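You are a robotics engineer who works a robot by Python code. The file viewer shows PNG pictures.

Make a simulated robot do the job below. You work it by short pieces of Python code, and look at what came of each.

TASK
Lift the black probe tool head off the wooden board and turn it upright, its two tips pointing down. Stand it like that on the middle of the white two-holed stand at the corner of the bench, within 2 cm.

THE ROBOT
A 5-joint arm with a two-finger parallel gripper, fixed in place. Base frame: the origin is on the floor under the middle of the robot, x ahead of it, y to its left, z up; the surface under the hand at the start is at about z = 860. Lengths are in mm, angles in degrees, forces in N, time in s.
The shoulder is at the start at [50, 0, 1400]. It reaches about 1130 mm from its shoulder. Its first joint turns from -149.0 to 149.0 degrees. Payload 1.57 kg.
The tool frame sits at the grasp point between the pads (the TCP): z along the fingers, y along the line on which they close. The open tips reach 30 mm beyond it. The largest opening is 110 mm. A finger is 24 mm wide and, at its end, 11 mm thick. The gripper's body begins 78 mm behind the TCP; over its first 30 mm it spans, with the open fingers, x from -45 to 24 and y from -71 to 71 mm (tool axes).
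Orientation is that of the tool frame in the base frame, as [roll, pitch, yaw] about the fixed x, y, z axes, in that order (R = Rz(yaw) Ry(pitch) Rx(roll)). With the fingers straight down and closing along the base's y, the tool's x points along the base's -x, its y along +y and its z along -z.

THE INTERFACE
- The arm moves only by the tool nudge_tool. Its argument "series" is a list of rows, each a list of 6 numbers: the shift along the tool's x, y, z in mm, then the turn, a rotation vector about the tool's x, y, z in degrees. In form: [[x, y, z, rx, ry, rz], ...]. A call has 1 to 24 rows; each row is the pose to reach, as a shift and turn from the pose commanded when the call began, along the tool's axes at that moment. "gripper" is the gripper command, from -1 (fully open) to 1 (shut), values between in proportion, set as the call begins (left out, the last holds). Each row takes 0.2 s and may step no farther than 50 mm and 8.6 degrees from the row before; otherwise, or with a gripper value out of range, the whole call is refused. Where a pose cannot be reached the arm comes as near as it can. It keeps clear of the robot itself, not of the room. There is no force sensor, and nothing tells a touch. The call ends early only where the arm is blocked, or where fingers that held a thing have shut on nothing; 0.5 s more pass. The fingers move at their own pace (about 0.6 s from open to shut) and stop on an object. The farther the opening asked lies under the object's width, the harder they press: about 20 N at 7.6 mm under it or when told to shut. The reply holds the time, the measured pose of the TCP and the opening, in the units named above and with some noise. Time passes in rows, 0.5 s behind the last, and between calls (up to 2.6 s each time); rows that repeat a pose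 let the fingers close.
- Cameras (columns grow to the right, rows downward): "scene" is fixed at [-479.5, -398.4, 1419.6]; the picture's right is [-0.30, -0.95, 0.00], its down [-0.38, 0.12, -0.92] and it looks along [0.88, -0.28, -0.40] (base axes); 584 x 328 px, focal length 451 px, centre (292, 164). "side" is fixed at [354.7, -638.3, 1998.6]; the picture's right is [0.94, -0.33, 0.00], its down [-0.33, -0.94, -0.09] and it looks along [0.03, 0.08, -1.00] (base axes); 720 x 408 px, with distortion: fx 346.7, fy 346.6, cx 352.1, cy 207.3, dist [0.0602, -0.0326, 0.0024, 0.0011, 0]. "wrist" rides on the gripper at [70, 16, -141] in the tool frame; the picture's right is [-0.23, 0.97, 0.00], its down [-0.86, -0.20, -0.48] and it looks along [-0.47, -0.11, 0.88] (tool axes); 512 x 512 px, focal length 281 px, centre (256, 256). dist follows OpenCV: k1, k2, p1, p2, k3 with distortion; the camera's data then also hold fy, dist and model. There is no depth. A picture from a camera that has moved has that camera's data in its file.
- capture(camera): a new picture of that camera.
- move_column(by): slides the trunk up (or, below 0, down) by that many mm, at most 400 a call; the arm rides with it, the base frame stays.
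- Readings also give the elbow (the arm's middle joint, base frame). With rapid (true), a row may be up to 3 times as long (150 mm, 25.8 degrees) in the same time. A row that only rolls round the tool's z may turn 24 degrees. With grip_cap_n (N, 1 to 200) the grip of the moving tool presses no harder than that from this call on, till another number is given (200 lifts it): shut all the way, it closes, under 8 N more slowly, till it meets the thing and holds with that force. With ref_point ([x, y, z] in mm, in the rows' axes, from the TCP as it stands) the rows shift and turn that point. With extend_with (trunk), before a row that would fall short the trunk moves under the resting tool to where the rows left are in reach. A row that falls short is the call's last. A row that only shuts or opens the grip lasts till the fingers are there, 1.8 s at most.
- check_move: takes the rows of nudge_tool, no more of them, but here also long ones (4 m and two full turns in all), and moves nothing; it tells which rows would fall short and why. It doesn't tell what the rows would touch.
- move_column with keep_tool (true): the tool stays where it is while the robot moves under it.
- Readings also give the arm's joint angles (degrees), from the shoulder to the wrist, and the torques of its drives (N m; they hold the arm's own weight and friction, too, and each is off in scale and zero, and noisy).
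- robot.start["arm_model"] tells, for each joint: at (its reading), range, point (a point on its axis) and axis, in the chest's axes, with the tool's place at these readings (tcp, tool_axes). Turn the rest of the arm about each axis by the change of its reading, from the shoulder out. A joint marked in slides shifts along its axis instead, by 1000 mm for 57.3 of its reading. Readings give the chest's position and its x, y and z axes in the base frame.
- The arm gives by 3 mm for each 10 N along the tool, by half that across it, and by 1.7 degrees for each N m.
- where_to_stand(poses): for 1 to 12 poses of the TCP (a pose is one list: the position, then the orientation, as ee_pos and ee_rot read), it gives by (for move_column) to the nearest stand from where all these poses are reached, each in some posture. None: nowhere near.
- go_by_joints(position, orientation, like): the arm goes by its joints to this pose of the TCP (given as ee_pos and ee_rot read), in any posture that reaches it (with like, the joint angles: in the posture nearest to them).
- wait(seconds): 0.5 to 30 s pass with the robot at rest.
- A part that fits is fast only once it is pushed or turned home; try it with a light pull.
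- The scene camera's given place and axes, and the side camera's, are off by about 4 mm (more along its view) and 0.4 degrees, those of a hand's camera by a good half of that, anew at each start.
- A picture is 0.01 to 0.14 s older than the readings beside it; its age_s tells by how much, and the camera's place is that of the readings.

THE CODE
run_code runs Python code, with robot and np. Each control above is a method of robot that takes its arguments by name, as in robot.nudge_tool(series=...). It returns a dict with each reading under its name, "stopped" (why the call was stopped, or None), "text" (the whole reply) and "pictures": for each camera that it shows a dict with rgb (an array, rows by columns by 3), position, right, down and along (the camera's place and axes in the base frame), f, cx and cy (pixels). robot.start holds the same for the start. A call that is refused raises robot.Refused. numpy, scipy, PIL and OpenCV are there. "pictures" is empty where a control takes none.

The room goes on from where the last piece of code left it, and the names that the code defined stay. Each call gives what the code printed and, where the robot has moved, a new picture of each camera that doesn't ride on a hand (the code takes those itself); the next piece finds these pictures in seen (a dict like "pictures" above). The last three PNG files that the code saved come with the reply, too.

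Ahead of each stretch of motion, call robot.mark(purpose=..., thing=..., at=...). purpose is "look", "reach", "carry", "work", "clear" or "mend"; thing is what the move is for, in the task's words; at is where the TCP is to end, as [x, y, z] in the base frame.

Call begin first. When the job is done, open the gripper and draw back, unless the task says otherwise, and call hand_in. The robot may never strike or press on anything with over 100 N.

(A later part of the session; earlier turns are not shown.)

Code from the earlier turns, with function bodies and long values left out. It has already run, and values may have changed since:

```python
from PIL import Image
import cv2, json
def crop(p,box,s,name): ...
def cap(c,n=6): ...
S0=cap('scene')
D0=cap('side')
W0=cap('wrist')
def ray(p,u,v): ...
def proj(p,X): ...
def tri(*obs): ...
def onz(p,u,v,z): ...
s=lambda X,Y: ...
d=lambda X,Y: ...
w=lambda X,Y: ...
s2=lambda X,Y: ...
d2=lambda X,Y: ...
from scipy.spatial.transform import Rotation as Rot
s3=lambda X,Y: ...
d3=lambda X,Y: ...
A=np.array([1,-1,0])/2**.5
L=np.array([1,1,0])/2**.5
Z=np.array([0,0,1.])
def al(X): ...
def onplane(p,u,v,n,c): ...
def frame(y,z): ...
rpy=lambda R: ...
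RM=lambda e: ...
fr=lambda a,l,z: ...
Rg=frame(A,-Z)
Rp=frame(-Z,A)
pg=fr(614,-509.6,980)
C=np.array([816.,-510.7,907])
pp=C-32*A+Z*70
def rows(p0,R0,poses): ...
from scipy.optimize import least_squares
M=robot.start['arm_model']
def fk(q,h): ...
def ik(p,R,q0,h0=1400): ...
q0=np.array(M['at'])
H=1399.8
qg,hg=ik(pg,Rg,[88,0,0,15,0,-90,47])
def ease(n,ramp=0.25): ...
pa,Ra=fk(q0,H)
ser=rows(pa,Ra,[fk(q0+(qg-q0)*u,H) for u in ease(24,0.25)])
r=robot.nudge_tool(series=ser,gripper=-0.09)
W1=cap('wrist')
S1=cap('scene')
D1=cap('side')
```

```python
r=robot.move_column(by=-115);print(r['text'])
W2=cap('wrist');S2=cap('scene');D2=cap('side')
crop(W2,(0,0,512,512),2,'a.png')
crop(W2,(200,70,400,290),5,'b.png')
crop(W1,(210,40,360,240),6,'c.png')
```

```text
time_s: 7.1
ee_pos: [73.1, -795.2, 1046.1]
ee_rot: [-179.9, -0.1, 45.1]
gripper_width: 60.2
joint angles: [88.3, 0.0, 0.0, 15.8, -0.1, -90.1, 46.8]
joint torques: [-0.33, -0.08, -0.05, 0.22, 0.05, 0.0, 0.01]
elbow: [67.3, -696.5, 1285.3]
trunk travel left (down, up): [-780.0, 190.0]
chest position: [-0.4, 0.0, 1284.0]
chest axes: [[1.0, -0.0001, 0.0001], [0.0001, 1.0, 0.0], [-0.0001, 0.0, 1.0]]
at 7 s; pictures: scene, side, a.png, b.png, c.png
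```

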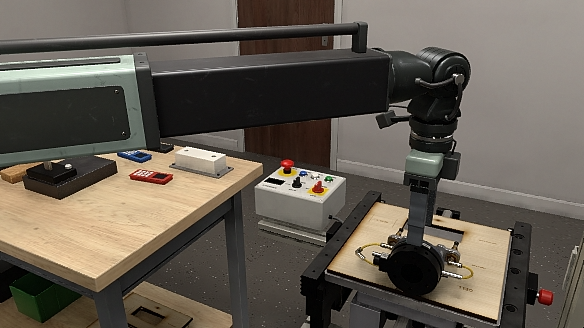

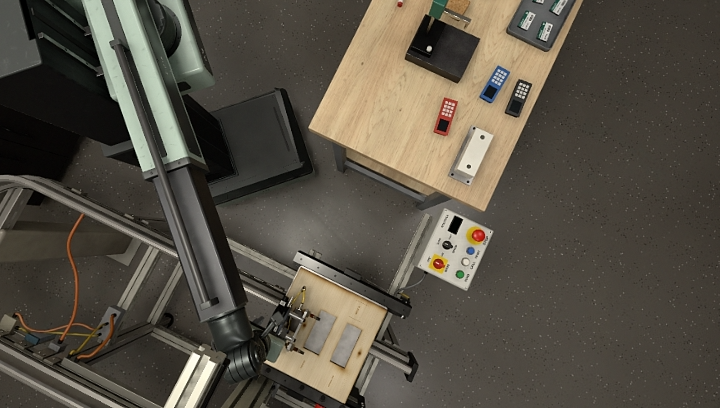

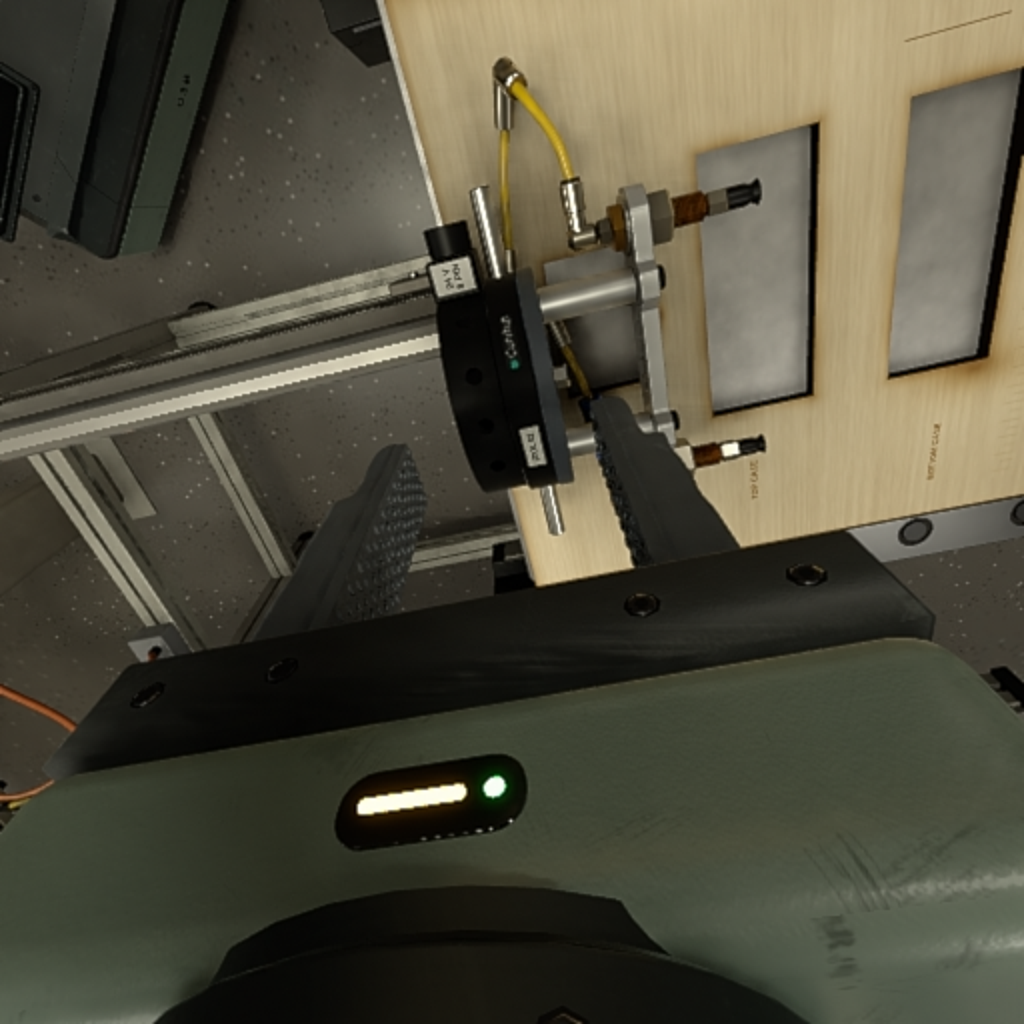

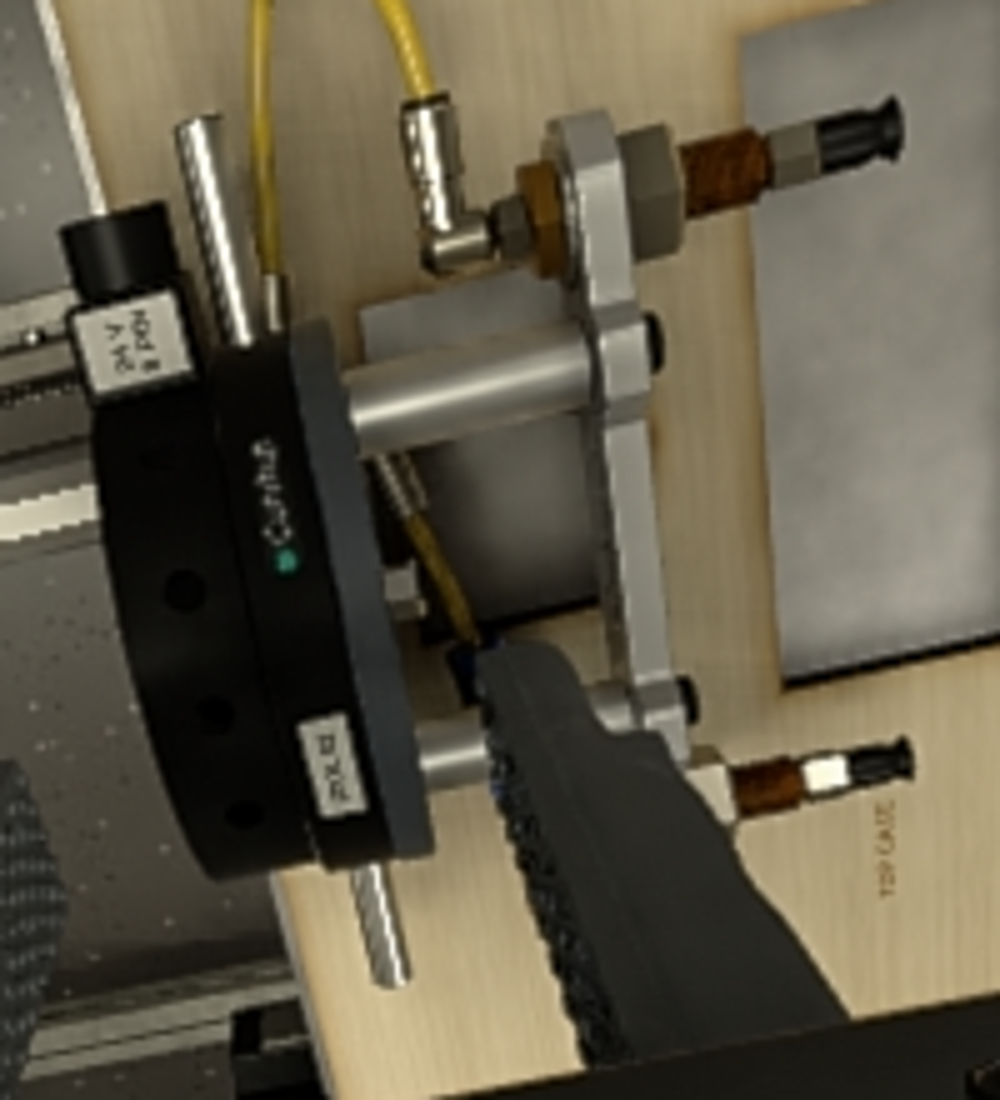

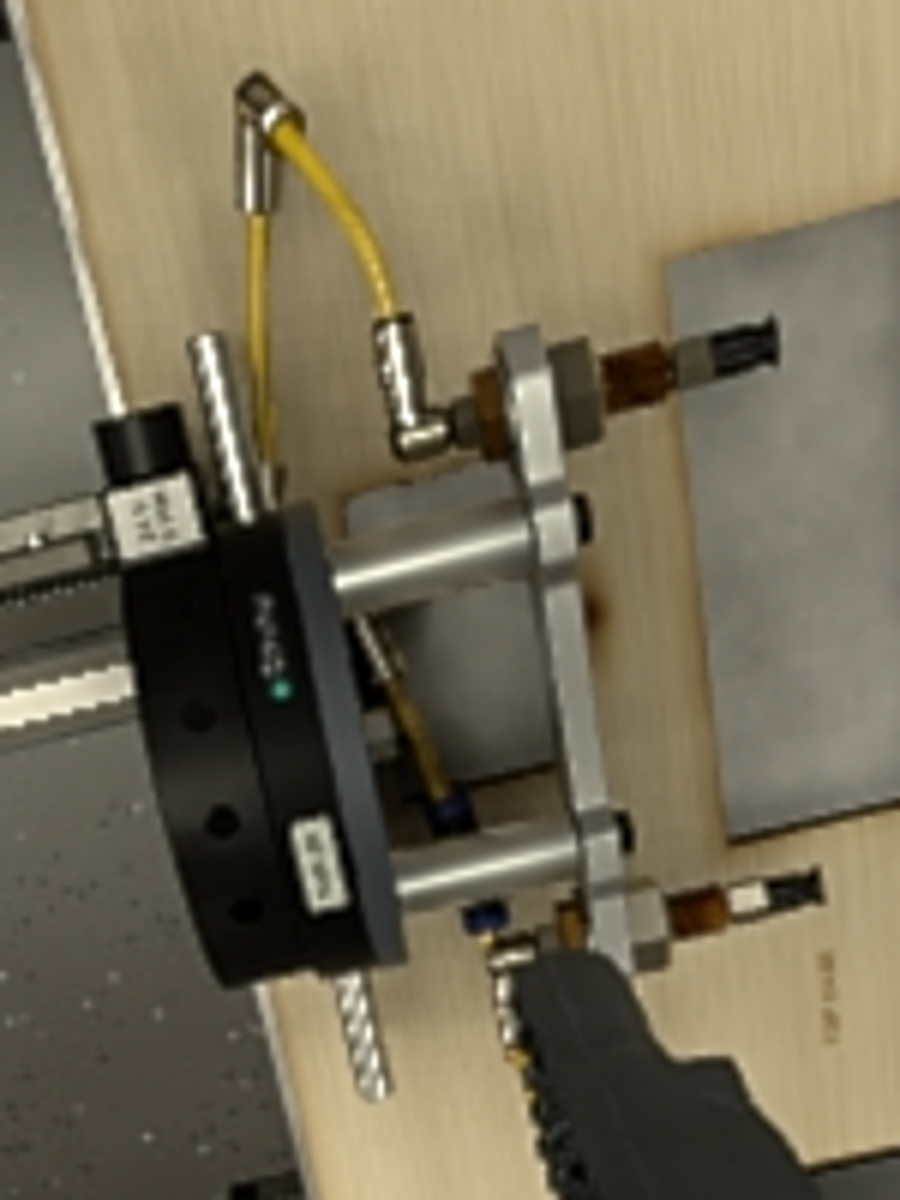

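```python
w2=lambda X,Y:(W2,200+X/5,70+Y/5)
w1=lambda X,Y:(W1,210+X/6,40+Y/6)
F=dict(tipL=(w2(900,128),w1(776,340),s3(460,85),d3(742,474)),tipR=(w2(912,758),w1(820,886),s3(960,205),d3(550,880)),
 label=(w2(333,765),w1(317,864),s3(675,228),d3(212,585)),teal=(w2(287,561),w1(281,690),s3(503,192),d3(281,447)),
 boxlab=(w2(133,342),w1(153,517),s3(315,322),d3(298,276)),
 fitR=(w2(393,982),w1(375,1095),s3(1005,512),d3(135,795)),fitL=(w2(198,122),w1(206,338),s3(203,300),d3(415,203)),
 h1=(w2(243,815),w1(246,910),s3(688,297),d3(146,578)),h2=(w2(216,713),w1(222,821),s3(592,257),d3(176,507)),h3=(w2(185,591),w1(197,716),s3(493,247),d3(214,430)),
 nut=(w2(405,592),w1(382,735),d3(338,522)),scrL=(w2(657,340),w1(585,518),d3(553,490)),scrR=(w2(692,700),w1(628,833),d3(443,728)),hose=(w2(470,638),w1(440,793),d3(352,590)),hose2=(w2(412,518),w1(392,680)))
for n,o in F.items():
    X,e=tri(*o);X2,e2=tri(*o[:2]); print(n,al(X),e,al(X2),e2)
print(al(r['ee_pos']),al(W2['position']))
def overlay(p,pts,box,sc,name,gamma=0.6):
    im=Image.fromarray((255*(p['rgb']/255.)**gamma).astype(np.uint8)).crop(box);im=np.array(im.resize((im.width*sc,im.height*sc),Image.BICUBIC))
    for X in pts:
        u=(proj(p,X)-box[:2])*sc; cv2.circle(im,(int(round(u[0])),int(round(u[1]))),2,(255,0,0),-1)
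    Image.fromarray(im).save(name)
circ=lambda a,l,z,rr:[fr(a,l+rr*np.cos(t),z+rr*np.sin(t)) for t in np.linspace(0,2*np.pi,60)]
pts=circ(596,-509.6,946,46)+circ(632,-509.6,946,46)+[fr(632,-509.6,946)]
overlay(W2,pts,(200,70,400,290),5,'a.png');overlay(S2,pts,(350,190,480,305),8,'b.png')
```

```text
tipL [ 720.8 -456.6  948.8] [0.6, 1.0, 1.3, 0.2] [ 721.7 -456.4  945. ] [0.5, 0.5]
tipR [ 721.3 -560.8  948. ] [1.8, 1.4, 2.7, 0.5] [ 721.7 -560.5  944.5] [0.1, 0.1]
label [ 619.8 -520.7  990.7] [1.4, 1.1, 1.2, 1.3] [ 619.5 -520.4  988. ] [0.0, 0.0]
teal [ 620.  -488.6  989. ] [0.3, 0.2, 0.9, 0.5] [ 619.9 -488.4  989.1] [0.1, 0.1]
boxlab [ 603.1 -458.6  960.4] [0.5, 1.0, 1.3, 0.2] [ 603.2 -457.6  962.6] [0.3, 0.3]
fitR [ 620.4 -585.9  947.5] [1.8, 1.7, 1.6, 2.0] [ 619.4 -584.6  947.1] [0.1, 0.1]
fitL [ 619.4 -432.7  947.6] [0.5, 1.2, 0.5, 1.4] [ 618.1 -431.   919.7] [0.2, 0.2]
h1 [ 604.5 -527.1  986.7] [1.3, 1.0, 0.9, 1.4] [ 604.1 -526.3  985.6] [0.2, 0.2]
h2 [ 604.4 -509.   989.9] [1.4, 0.9, 1.0, 1.3] [ 603.9 -509.1  985.3] [0.0, 0.0]
h3 [ 604.2 -490.8  986.8] [1.0, 1.2, 1.0, 1.2] [ 604.2 -489.7  986.9] [0.1, 0.1]
nut [ 636.7 -508.   949.7] [0.7, 0.5, 1.1] [ 636.3 -507.5  949.9] [0.3, 0.3]
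scrL [ 680.9 -476.6  958. ] [0.8, 0.4, 0.9] [ 682.5 -477.4  948.2] [0.2, 0.2]
scrR [ 682.4 -539.5  948.3] [0.9, 0.7, 1.5] [ 683.  -539.6  945.6] [0.2, 0.2]
hose [ 646.7 -526.4  928.8] [1.5, 0.1, 1.6] [ 647.6 -529.5  914.6] [0.2, 0.2]
hose2 [ 641.  -502.3  920.7] [0.4, 0.4] [ 641.  -502.3  920.7] [0.4, 0.4]
[ 614.  -510.6 1046.1] [ 630.5 -440.4 1188.1]
at 7 s; pictures: a.png, b.png
```

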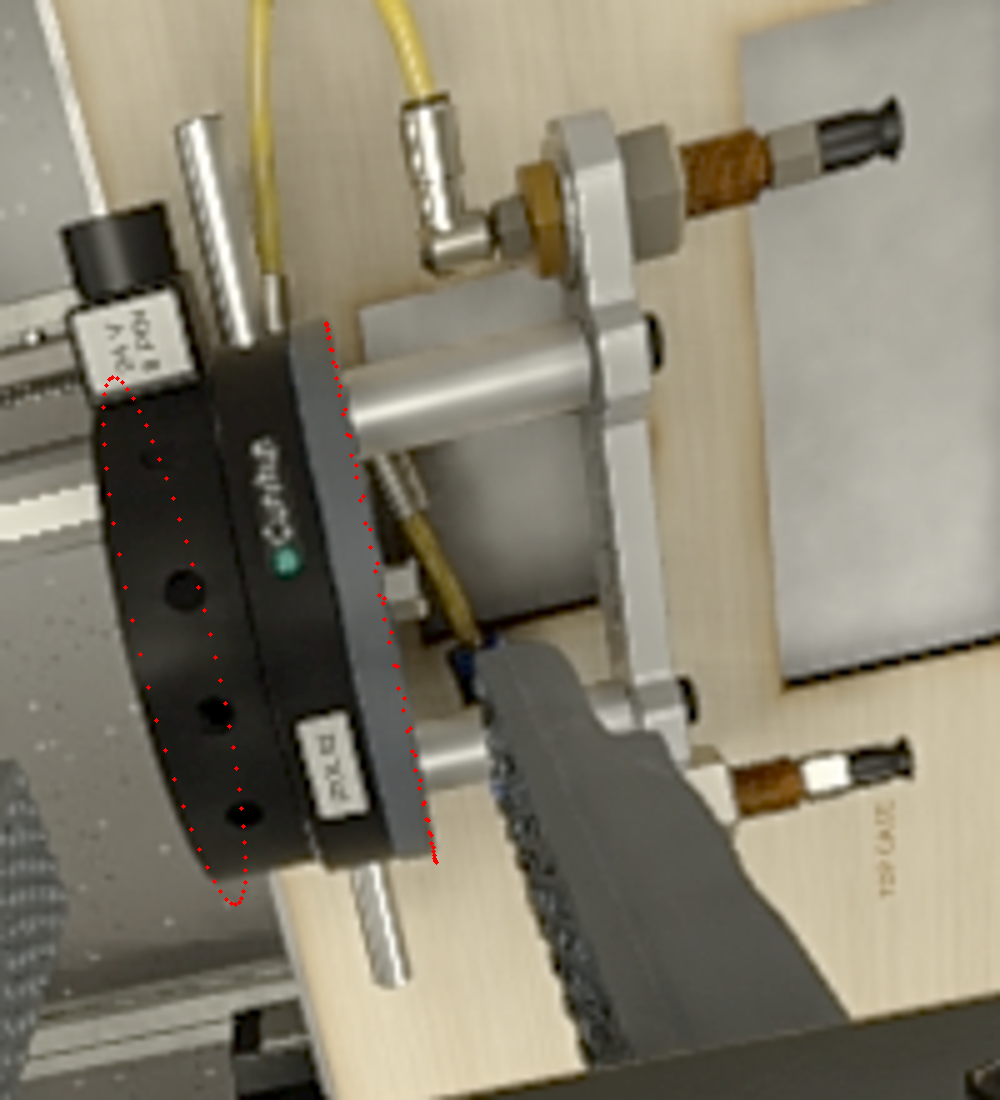

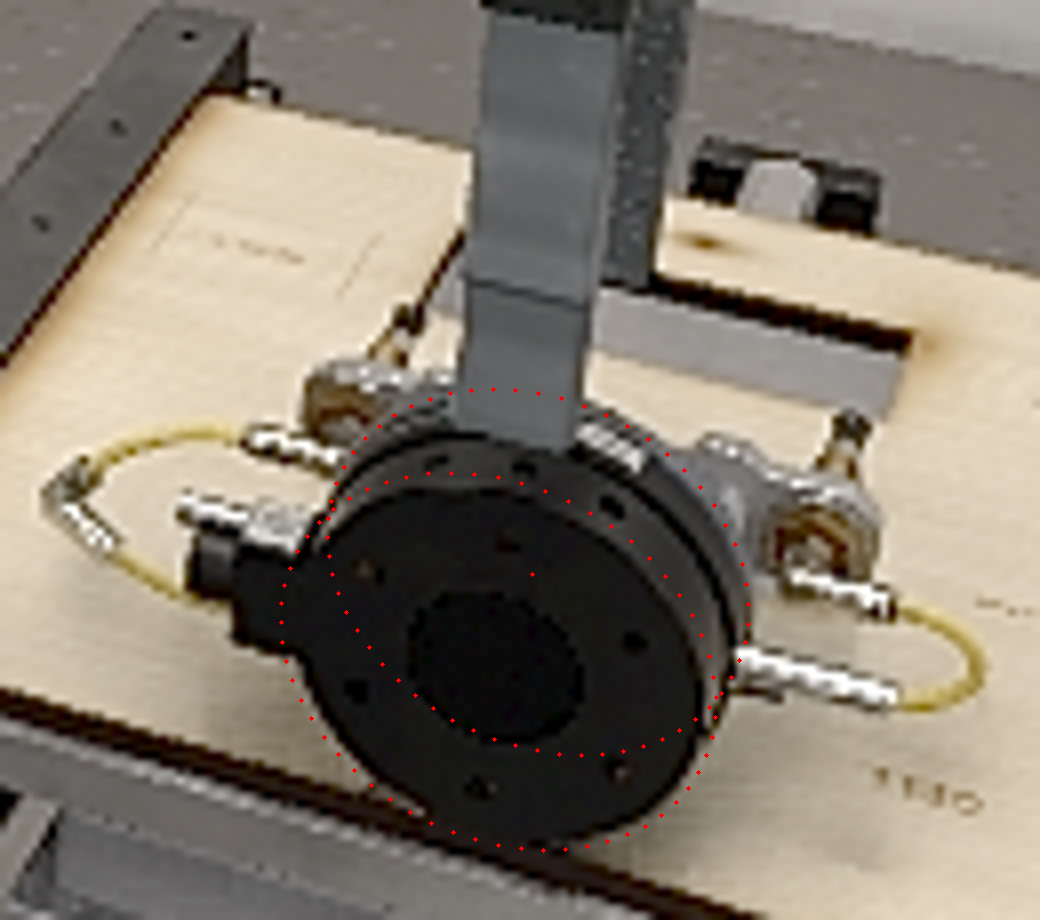

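```python
robot.mark(purpose='reach',thing='black probe tool head',at=[73.1,-795.2,987.5])
r=robot.move_column(by=-58);print(r['text'])
W3=cap('wrist');S3=cap('scene')
crop(W3,(0,0,512,512),2,'a.png');overlay(S3,[],(350,190,480,305),8,'b.png')
```

```text
time_s: 8.4
ee_pos: [72.7, -794.1, 988.4]
ee_rot: [-179.9, -0.1, 45.1]
gripper_width: 60.2
joint angles: [88.3, 0.0, 0.0, 15.8, -0.1, -90.1, 46.7]
joint torques: [0.16, -0.07, -0.02, -0.15, 0.03, 0.02, 0.03]
elbow: [73.0, -694.9, 1226.9]
trunk travel left (down, up): [-722.0, 248.0]
chest position: [0.5, -0.8, 1226.9]
chest axes: [[1.0, -0.0001, 0.0001], [0.0001, 1.0, 0.0], [-0.0001, 0.0, 1.0]]
at 8 s; pictures: scene, side, a.png, b.png
```

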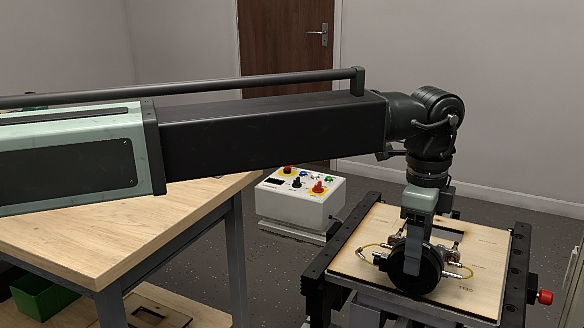

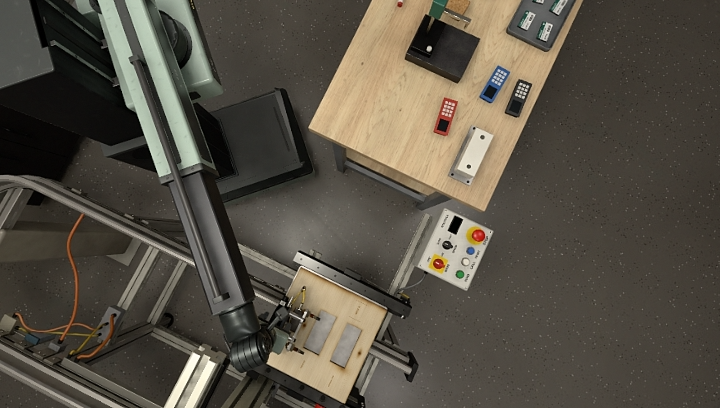

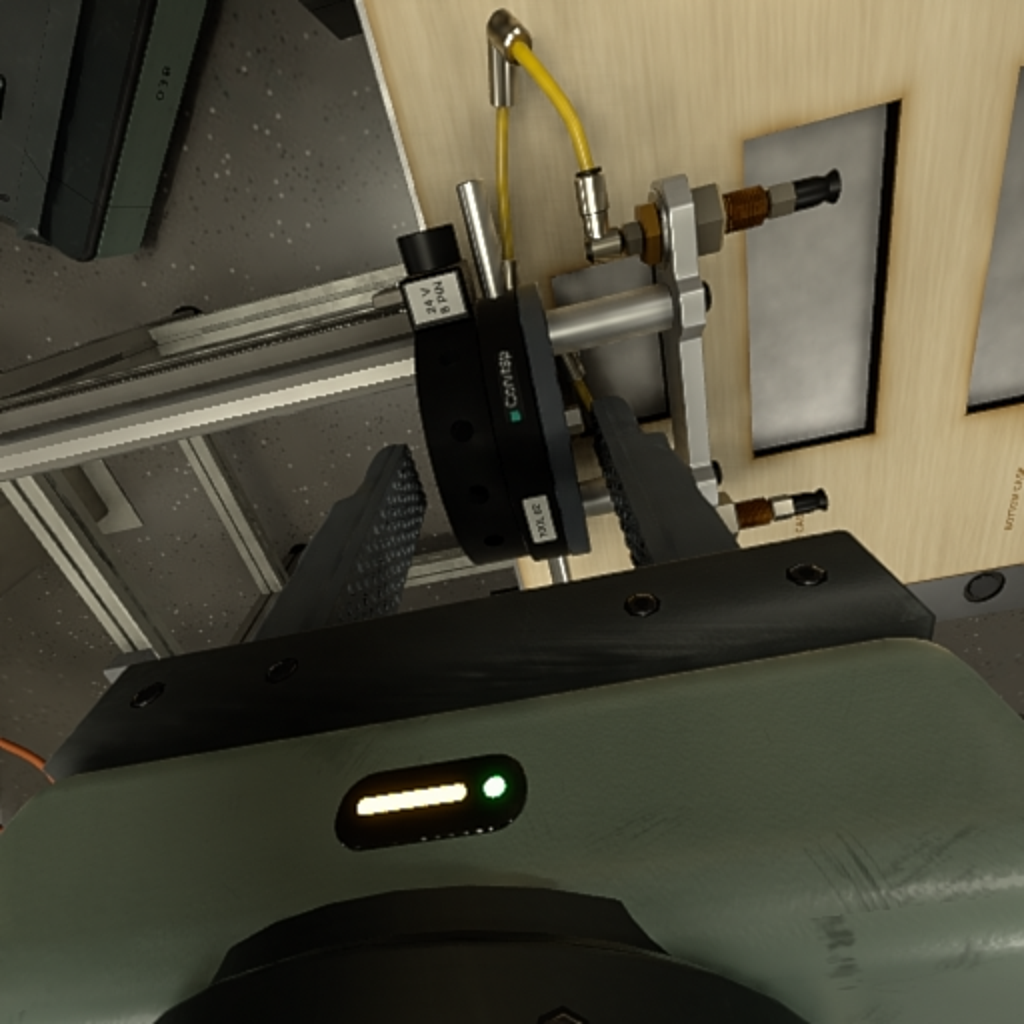

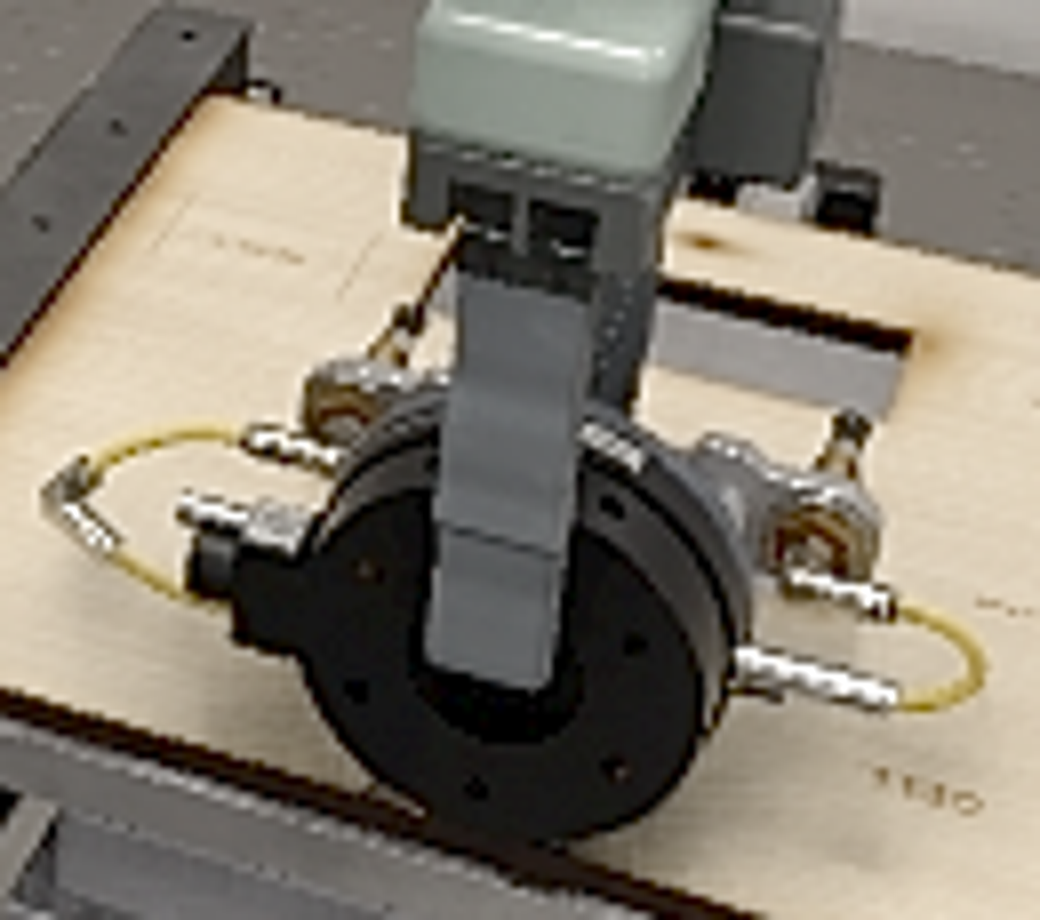

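```python
r=robot.nudge_tool(series=[[0,0,0,0,0,0]],gripper=1);print(r['text'])
W4=cap('wrist');S4=cap('scene');r4=r
crop(W4,(0,0,512,512),2,'a.png');overlay(S4,[],(350,190,480,305),8,'b.png')
```

```text
time_s: 9.3
ee_pos: [73.2, -794.3, 988.4]
ee_rot: [179.5, 0.1, 44.9]
gripper_width: 40.2
joint angles: [88.3, 0.0, 0.0, 15.7, 0.2, -89.6, 46.8]
joint torques: [-0.28, -0.07, -0.04, -2.83, -0.05, -0.79, -0.03]
elbow: [70.6, -691.3, 1224.7]
joints allow a turn about the tool's z of: [120.0, -210.0]
trunk travel left (down, up): [-722.0, 248.0]
chest position: [0.5, -0.9, 1227.0]
chest axes: [[1.0, -0.0001, 0.0001], [0.0001, 1.0, 0.0001], [-0.0001, -0.0001, 1.0]]
at 9 s; pictures: scene, side, a.png, b.png
```

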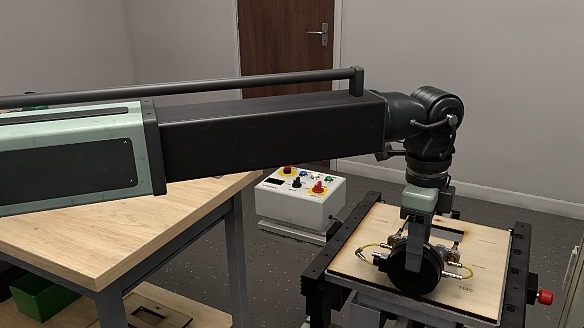

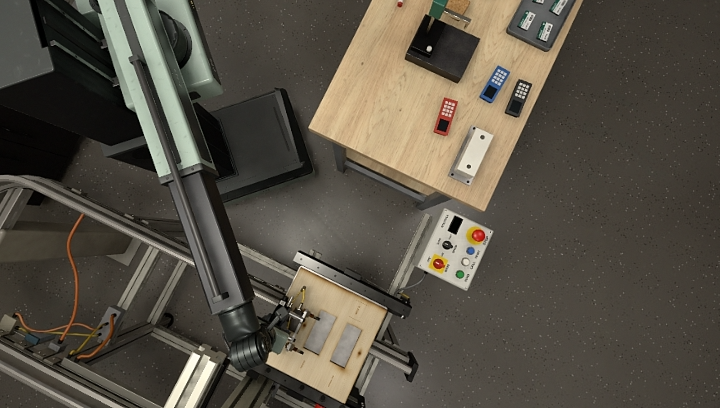

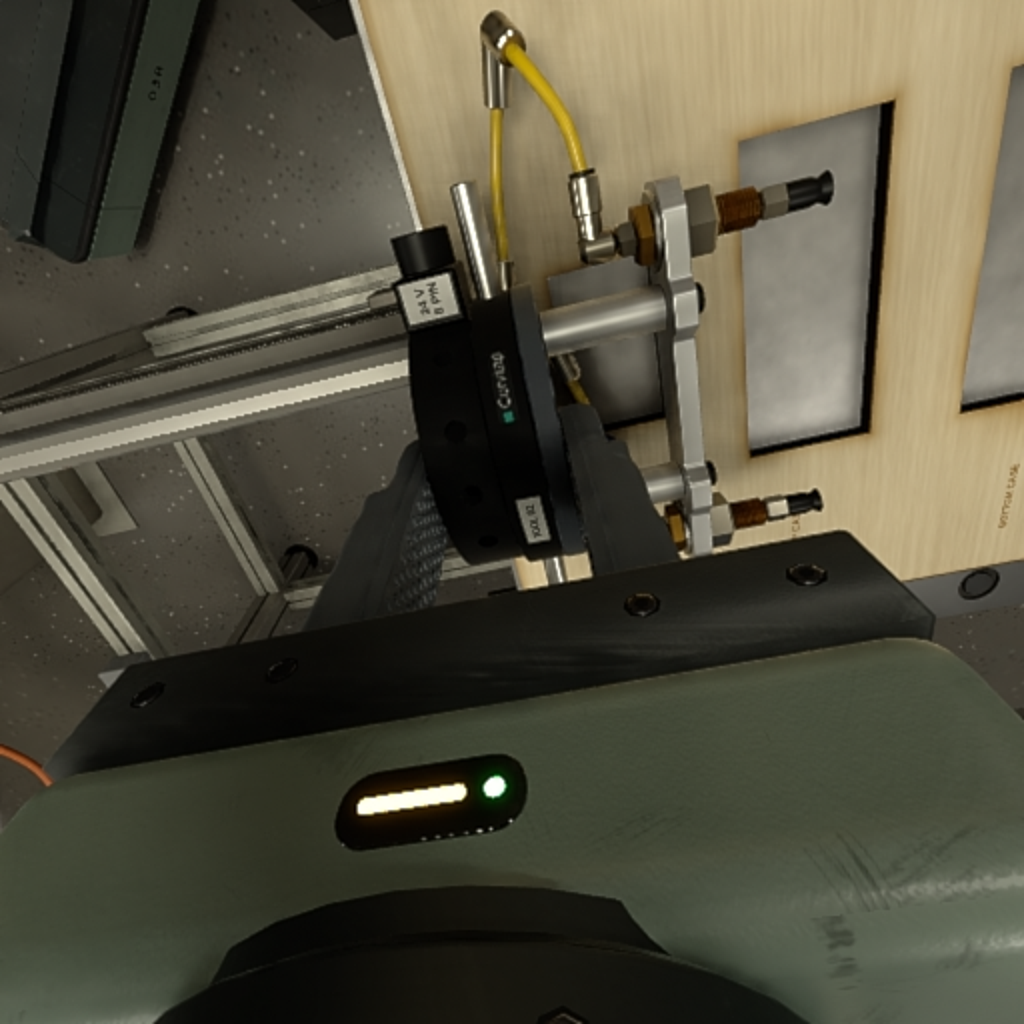

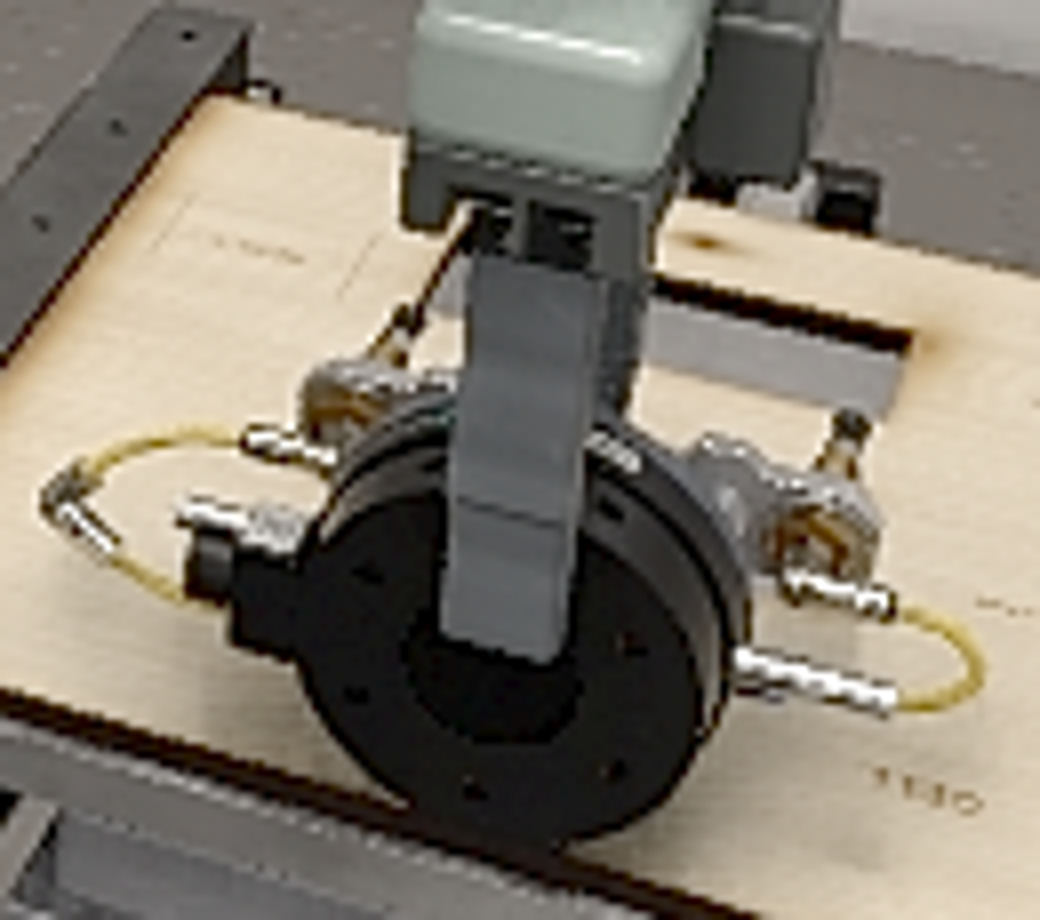

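```python
W4=cap('wrist')
overlay(W4,[],(185,150,335,310),7,'a.png',0.5);overlay(W3,[],(185,150,335,310),7,'b.png',0.5)
print(robot.capture(camera='wrist').keys())
```

```text
dict_keys(['stopped', 'text', 'taken', 'pictures'])
at 9 s; pictures: a.png, b.png
```

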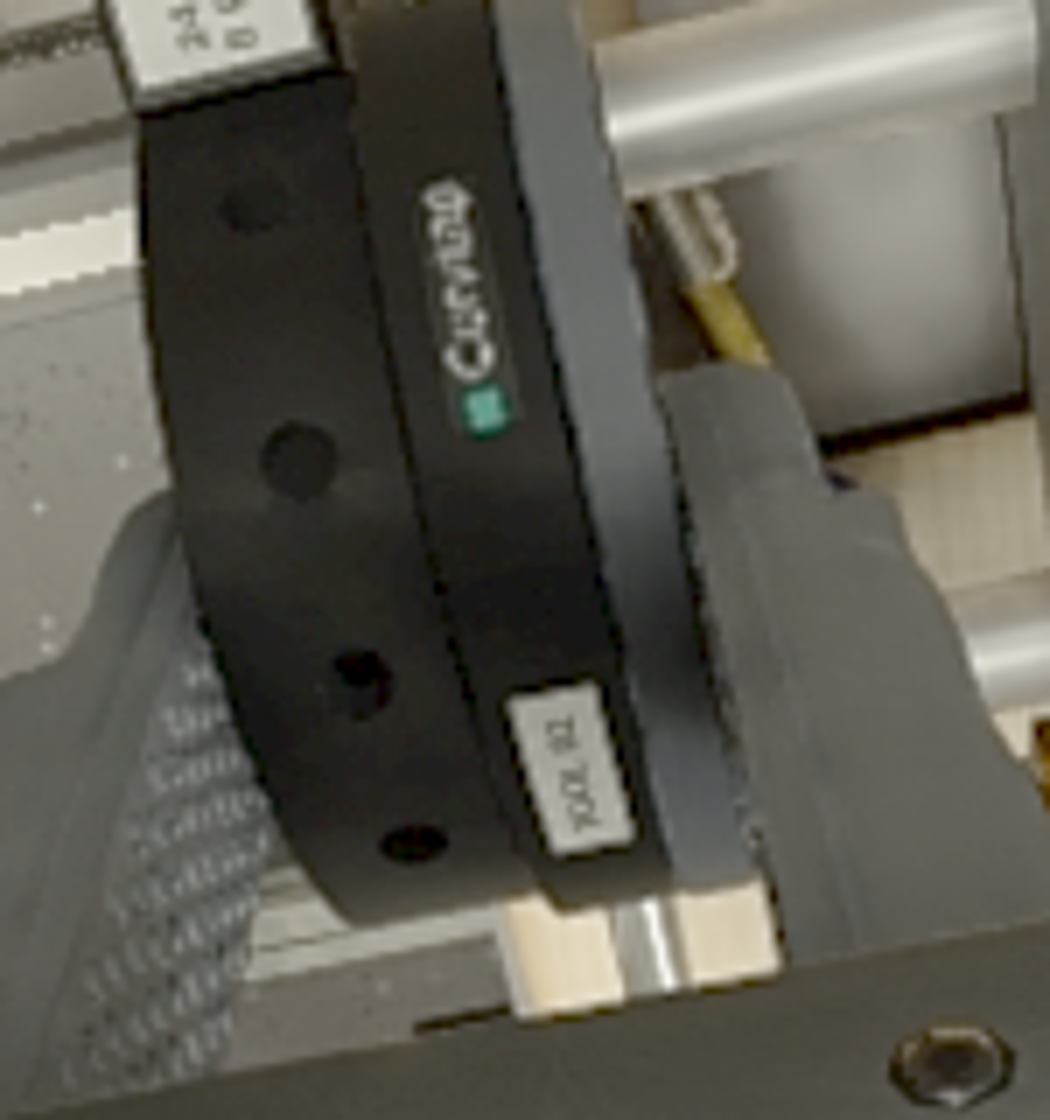

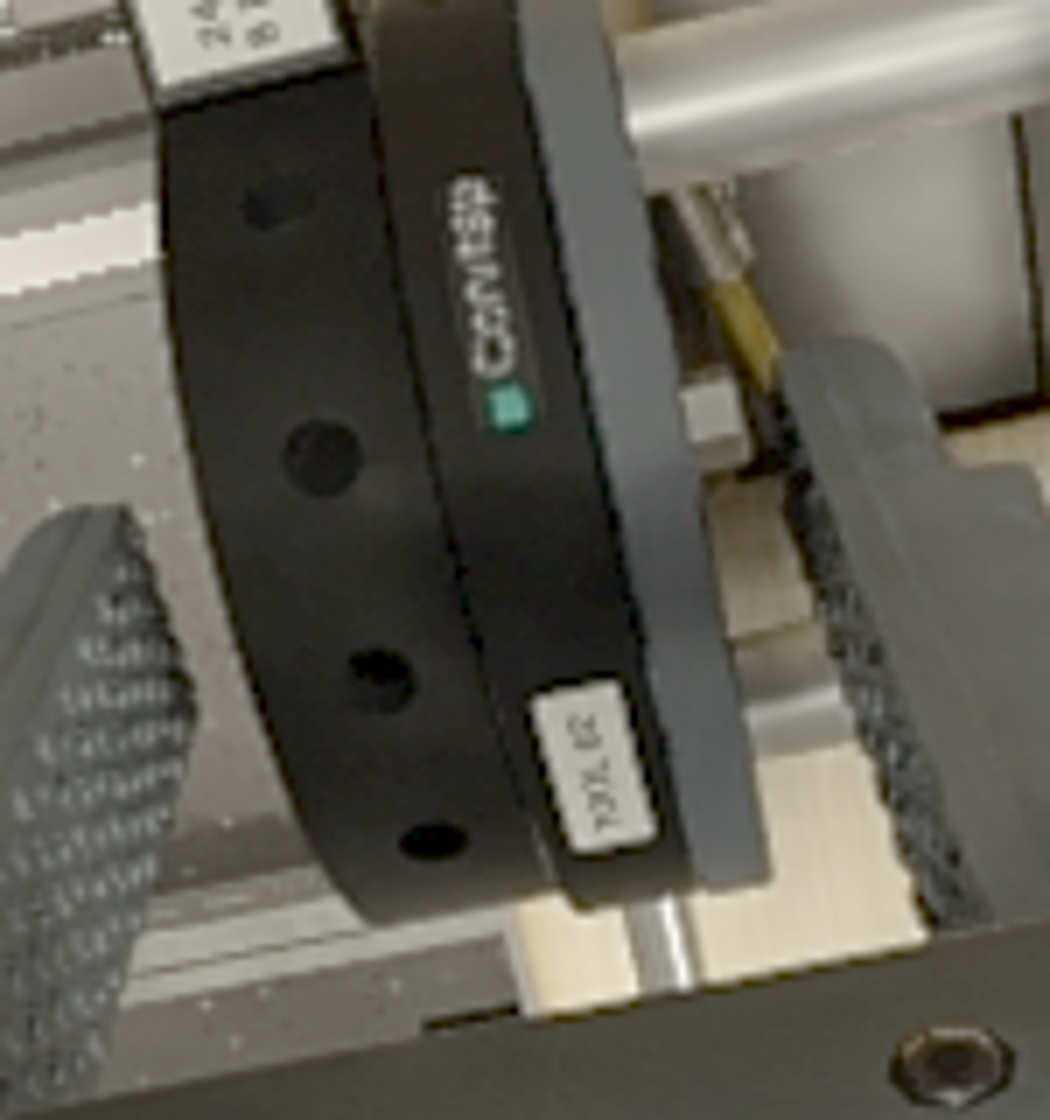

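```python
robot.mark(purpose='carry',thing='black probe tool head',at=[73.1,-794.5,1048.0])
r=robot.move_column(by=60);print(r['text'])
W5=cap('wrist');S5=cap('scene');D5=cap('side');r5=r
crop(W5,(0,0,512,512),2,'a.png');overlay(S5,[],(350,170,490,295),8,'b.png');overlay(D5,[],(245,275,325,375),10,'c.png')
```

```text
time_s: 10.6
ee_pos: [72.8, -794.2, 1052.0]
ee_rot: [-180.0, 0.0, 45.0]
gripper_width: 40.2
joint angles: [88.3, 0.0, 0.0, 15.8, -0.1, -90.0, 46.8]
joint torques: [-0.2, -0.08, -0.04, 0.14, 0.12, 0.01, 0.03]
elbow: [71.4, -696.6, 1289.9]
trunk travel left (down, up): [-782.0, 188.0]
chest position: [-0.6, -0.4, 1288.5]
chest axes: [[1.0, -0.0001, 0.0], [0.0001, 1.0, 0.0007], [0.0, -0.0007, 1.0]]
at 11 s; pictures: scene, side, a.png, b.png, c.png
```

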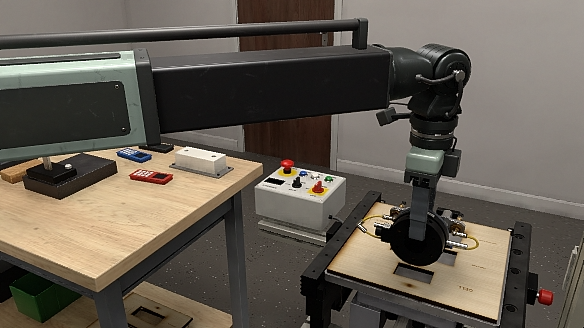

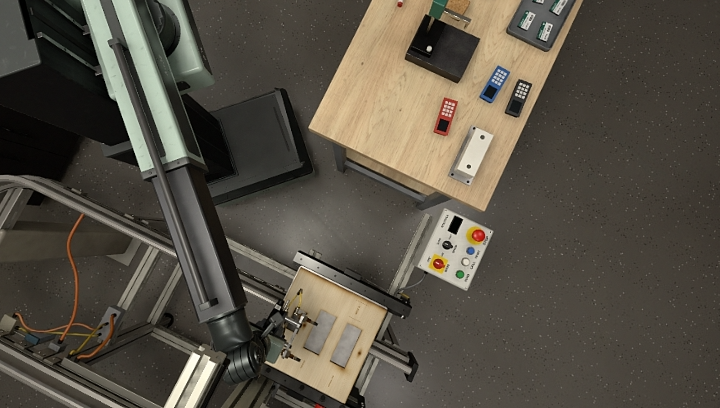

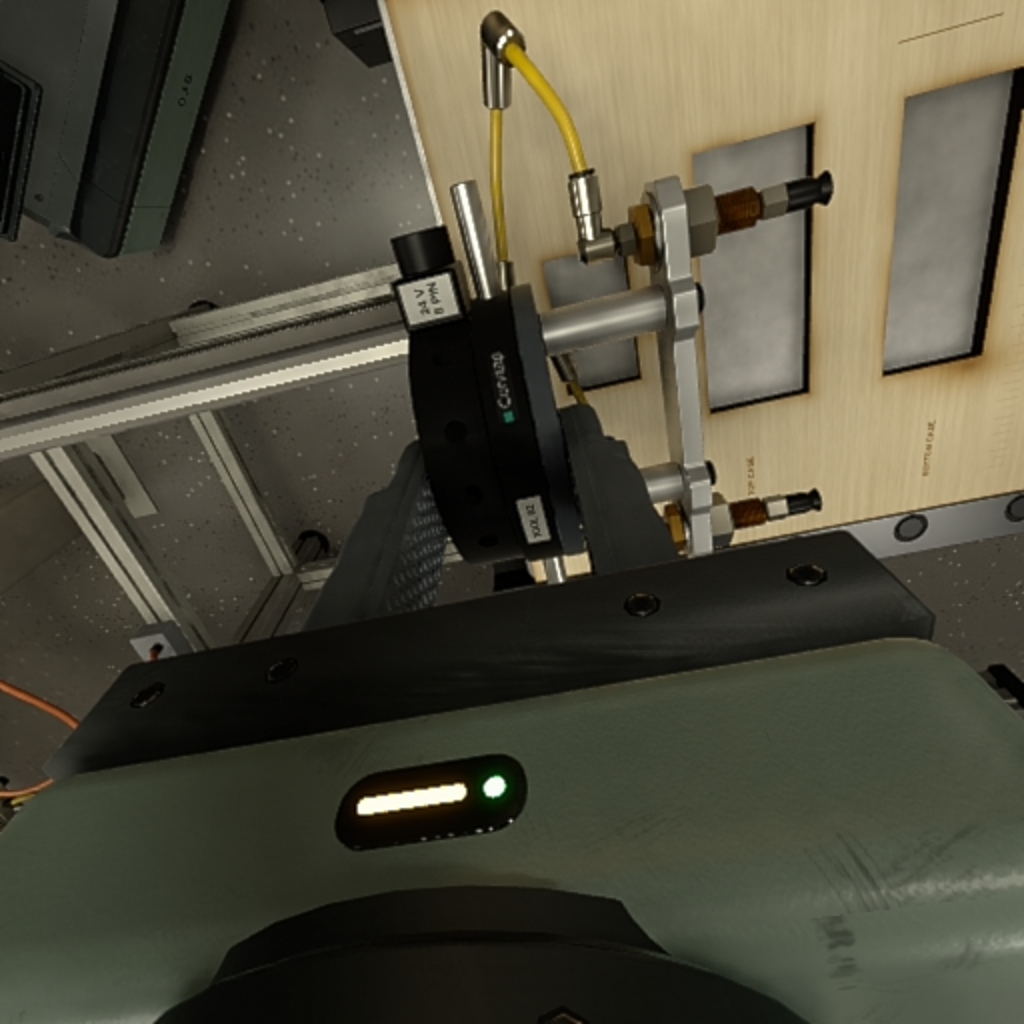

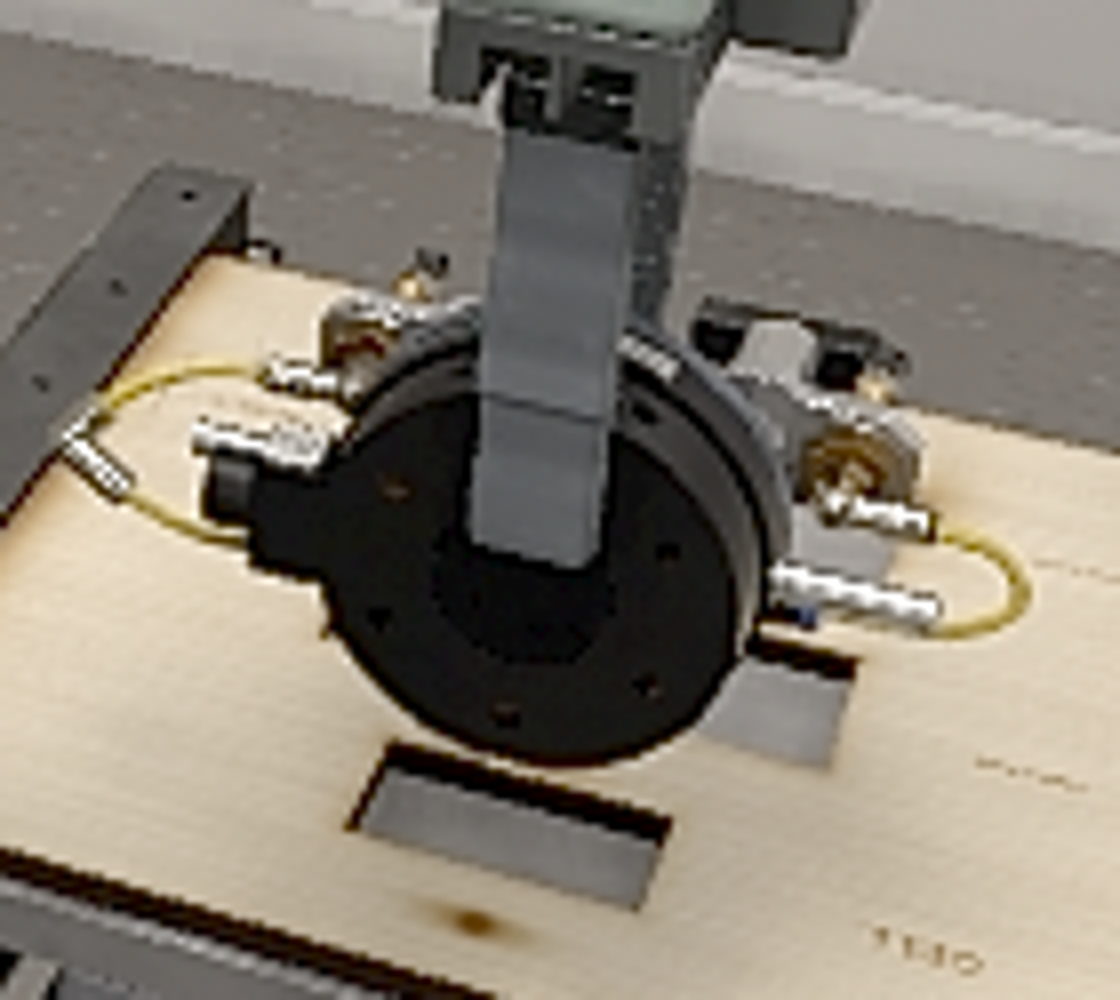

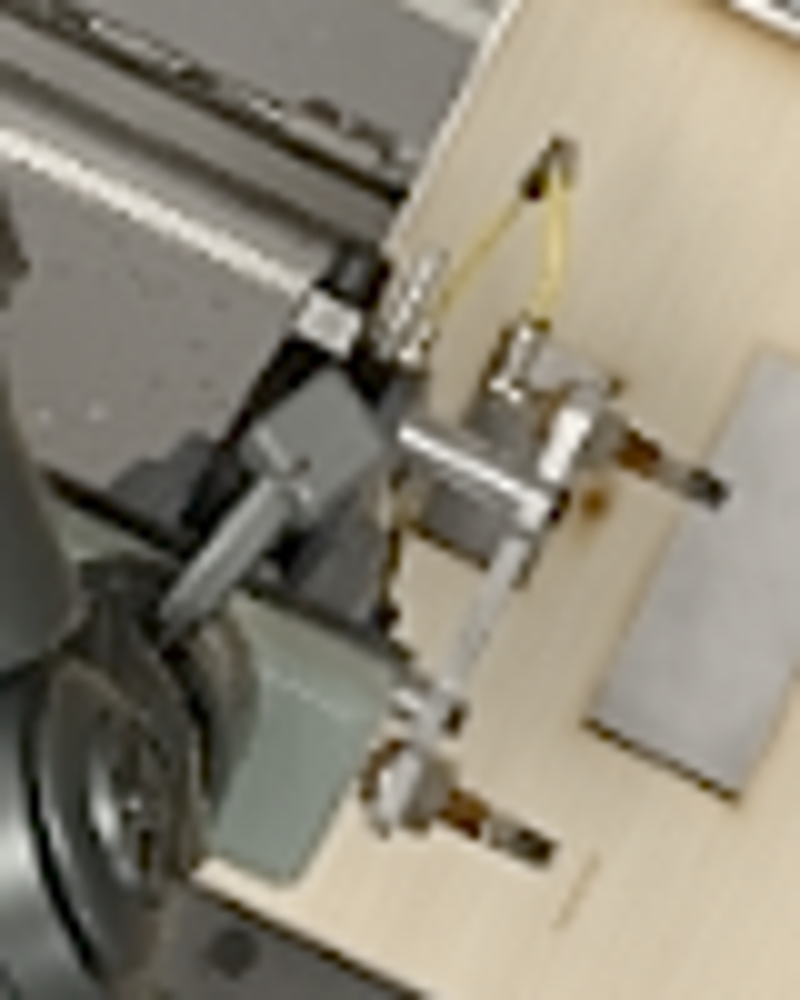

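```python
ww=lambda W:(lambda X,Y:(W,X/2,Y/2))
a1,a2,a3,a5=ww(W1),ww(W2),ww(W3),ww(W5)
s5=lambda X,Y:(S5,350+X/8,170+Y/8); d5=lambda X,Y:(D5,245+X/10,275+Y/10)
for p in (S0,S1,S2,S3,S4,S5): p['n']='s'
for p in (D0,D1,D2,D5): p['n']='d'
for i,p in enumerate((W0,W1,W2,W3,W4,W5)): p['n']='w';p['i']=i
O={k:list(v) for k,v in F.items() if k in('tipL','tipR','label','teal','boxlab','fitR','fitL','h1','h2','h3')}
O['tipL'].append(a3(838,185));O['tipR'].append(a3(827,498));O['teal'].append((W3,185+509/7,150+405/7));O['label'].append((W3,185+594/7,150+767/7));O['h3'].append((W3,185+322/7,150+457/7));O['h2'].append((W3,185+380/7,150+681/7));O['h1'].append((W3,185+433/7,150+841/7))
O.update(H1=[s(290,163),d(499,217)],H2=[s(510,210),d(391,452),w(161,432)],sc1=[s(188,273),d(432,146),w(360,468)],sc2=[s(546,357),d(259,516),w(157,363)],sc3=[s(632,303),d(384,574)],
 c1=[s(203,184),d(450,142)],c2=[s(510,250),d(298,471),w(141,385)],c3=[s(608,197),d(436,531),w(122,448)],c4=[s(295,132),d(588,204)],bc=[s(900,268),d(520,808),w(46,465)],
 sl1=[s2(405,173),d2(703,447),a1(878,104)],sl2=[s2(747,248),d2(598,682),a1(865,316),a2(988,357)],sl3=[d2(510,635),a1(792,331),a2(888,378),a3(966,414),a5(883,376)],sl4=[d2(350,553),a1(662,361),a2(713,416),a3(753,458),a5(709,412)],sl5=[d2(444,604),a1(737,346),a2(813,396),a3(875,433),a5(809,392),s5(858,658)],sl6=[d2(552,372),a1(728,144),a2(820,122),a3(901,99),a5(815,123)],
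 TL=[a5(830,187),s5(433,262),d5(724,495)],TR=[a5(819,498),s5(893,360),d5(553,853)])
def adj(p,x,wi=None):
    q=dict(p);B=np.column_stack([p['right'],p['down'],p['along']]);B=Rot.from_matrix(B).as_matrix()
    k={'s':0,'d':6,'w':12}[p['n']];e=x[k:k+6].copy()
    if wi is not None: e=e+wi
    q['position']=p['position']+B@e[:3];B=B@Rot.from_rotvec(e[3:],degrees=True).as_matrix()
    q['right'],q['down'],q['along']=B.T;return q
def BA(O,nw,extra=None):
    ks=list(O);X0=np.concatenate([tri(*O[k])[0] for k in ks]);n0=18+6*nw
    sig=np.r_[[3,3,5,.3,.3,.3]*2,[1.7,1.7,2.5,.2,.2,.2],[.3,.3,.3,.06,.06,.06]*nw]
    def f(x):
        res=[x[:n0]/sig];cache={}
        for j,k in enumerate(ks):
            for p,u,v in O[k]:
                if id(p) not in cache: cache[id(p)]=adj(p,x,x[18+6*p['i']:24+6*p['i']] if p['n']=='w' else None)
                res.append((proj(cache[id(p)],x[n0+3*j:n0+3+3*j])-[u,v])/0.45)
        if extra: res.append(extra({k:x[n0+3*j:n0+3+3*j] for j,k in enumerate(ks)}))
        return np.concatenate(res)
    rr=least_squares(f,np.r_[np.zeros(n0),X0],loss='soft_l1',x_scale='jac');x=rr.x
    print('rms',np.sqrt(np.mean(rr.fun**2)),x[:18].round(2))
    return x,{k:x[n0+3*j:n0+3+3*j] for j,k in enumerate(ks)}
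x,PT=BA(O,6)
for k in ('H1','H2','c1','c2','c3','c4','bc','tipL','tipR','TL','TR'): print(k,PT[k].round(1),al(PT[k]))
R5=RM(r5['ee_rot']);tL=R5.T@(PT['TL']-r5['ee_pos']);tR=R5.T@(PT['TR']-r5['ee_pos']);print(tL,tR)
```

```text
rms 0.4946278774767912 [ 1.26  0.81  0.21 -0.13 -0.13  0.35  1.51  0.13 -1.8   0.04  0.15  0.33
  0.81 -0.31 -0.47 -0.04  0.01  0.09]
H1 [ 859.2 -474.1  903.6] [942.8 272.3 903.6]
H2 [ 784.9 -548.7  903.4] [943.  167.  903.4]
c1 [ 852.5 -439.6  901.9] [913.7 292.  901.9]
c2 [ 748.9 -544.   903.1] [914.2 144.9 903.1]
c3 [ 790.2 -585.5  902. ] [972.8 144.7 902. ]
c4 [ 894.9 -480.1  902.5] [972.2 293.3 902.5]
bc [ 801.1 -701.   851.1] [1062.2   70.8  851.1]
tipL [ 188.6 -834.4  943.1] [ 723.4 -456.7  943.1]
tipR [ 114.6 -908.7  942.8] [ 723.5 -561.5  942.8]
TL [ 187.8 -834.1 1003.6] [ 722.6 -457.  1003.6]
TR [ 113.7 -907.9 1003.2] [ 722.4 -561.6 1003.2]
[ 53.07539928 109.53570692  48.40270648] [-51.484621   109.32977455  48.75141651]
at 11 s; pictures: none, as the robot has not moved
```

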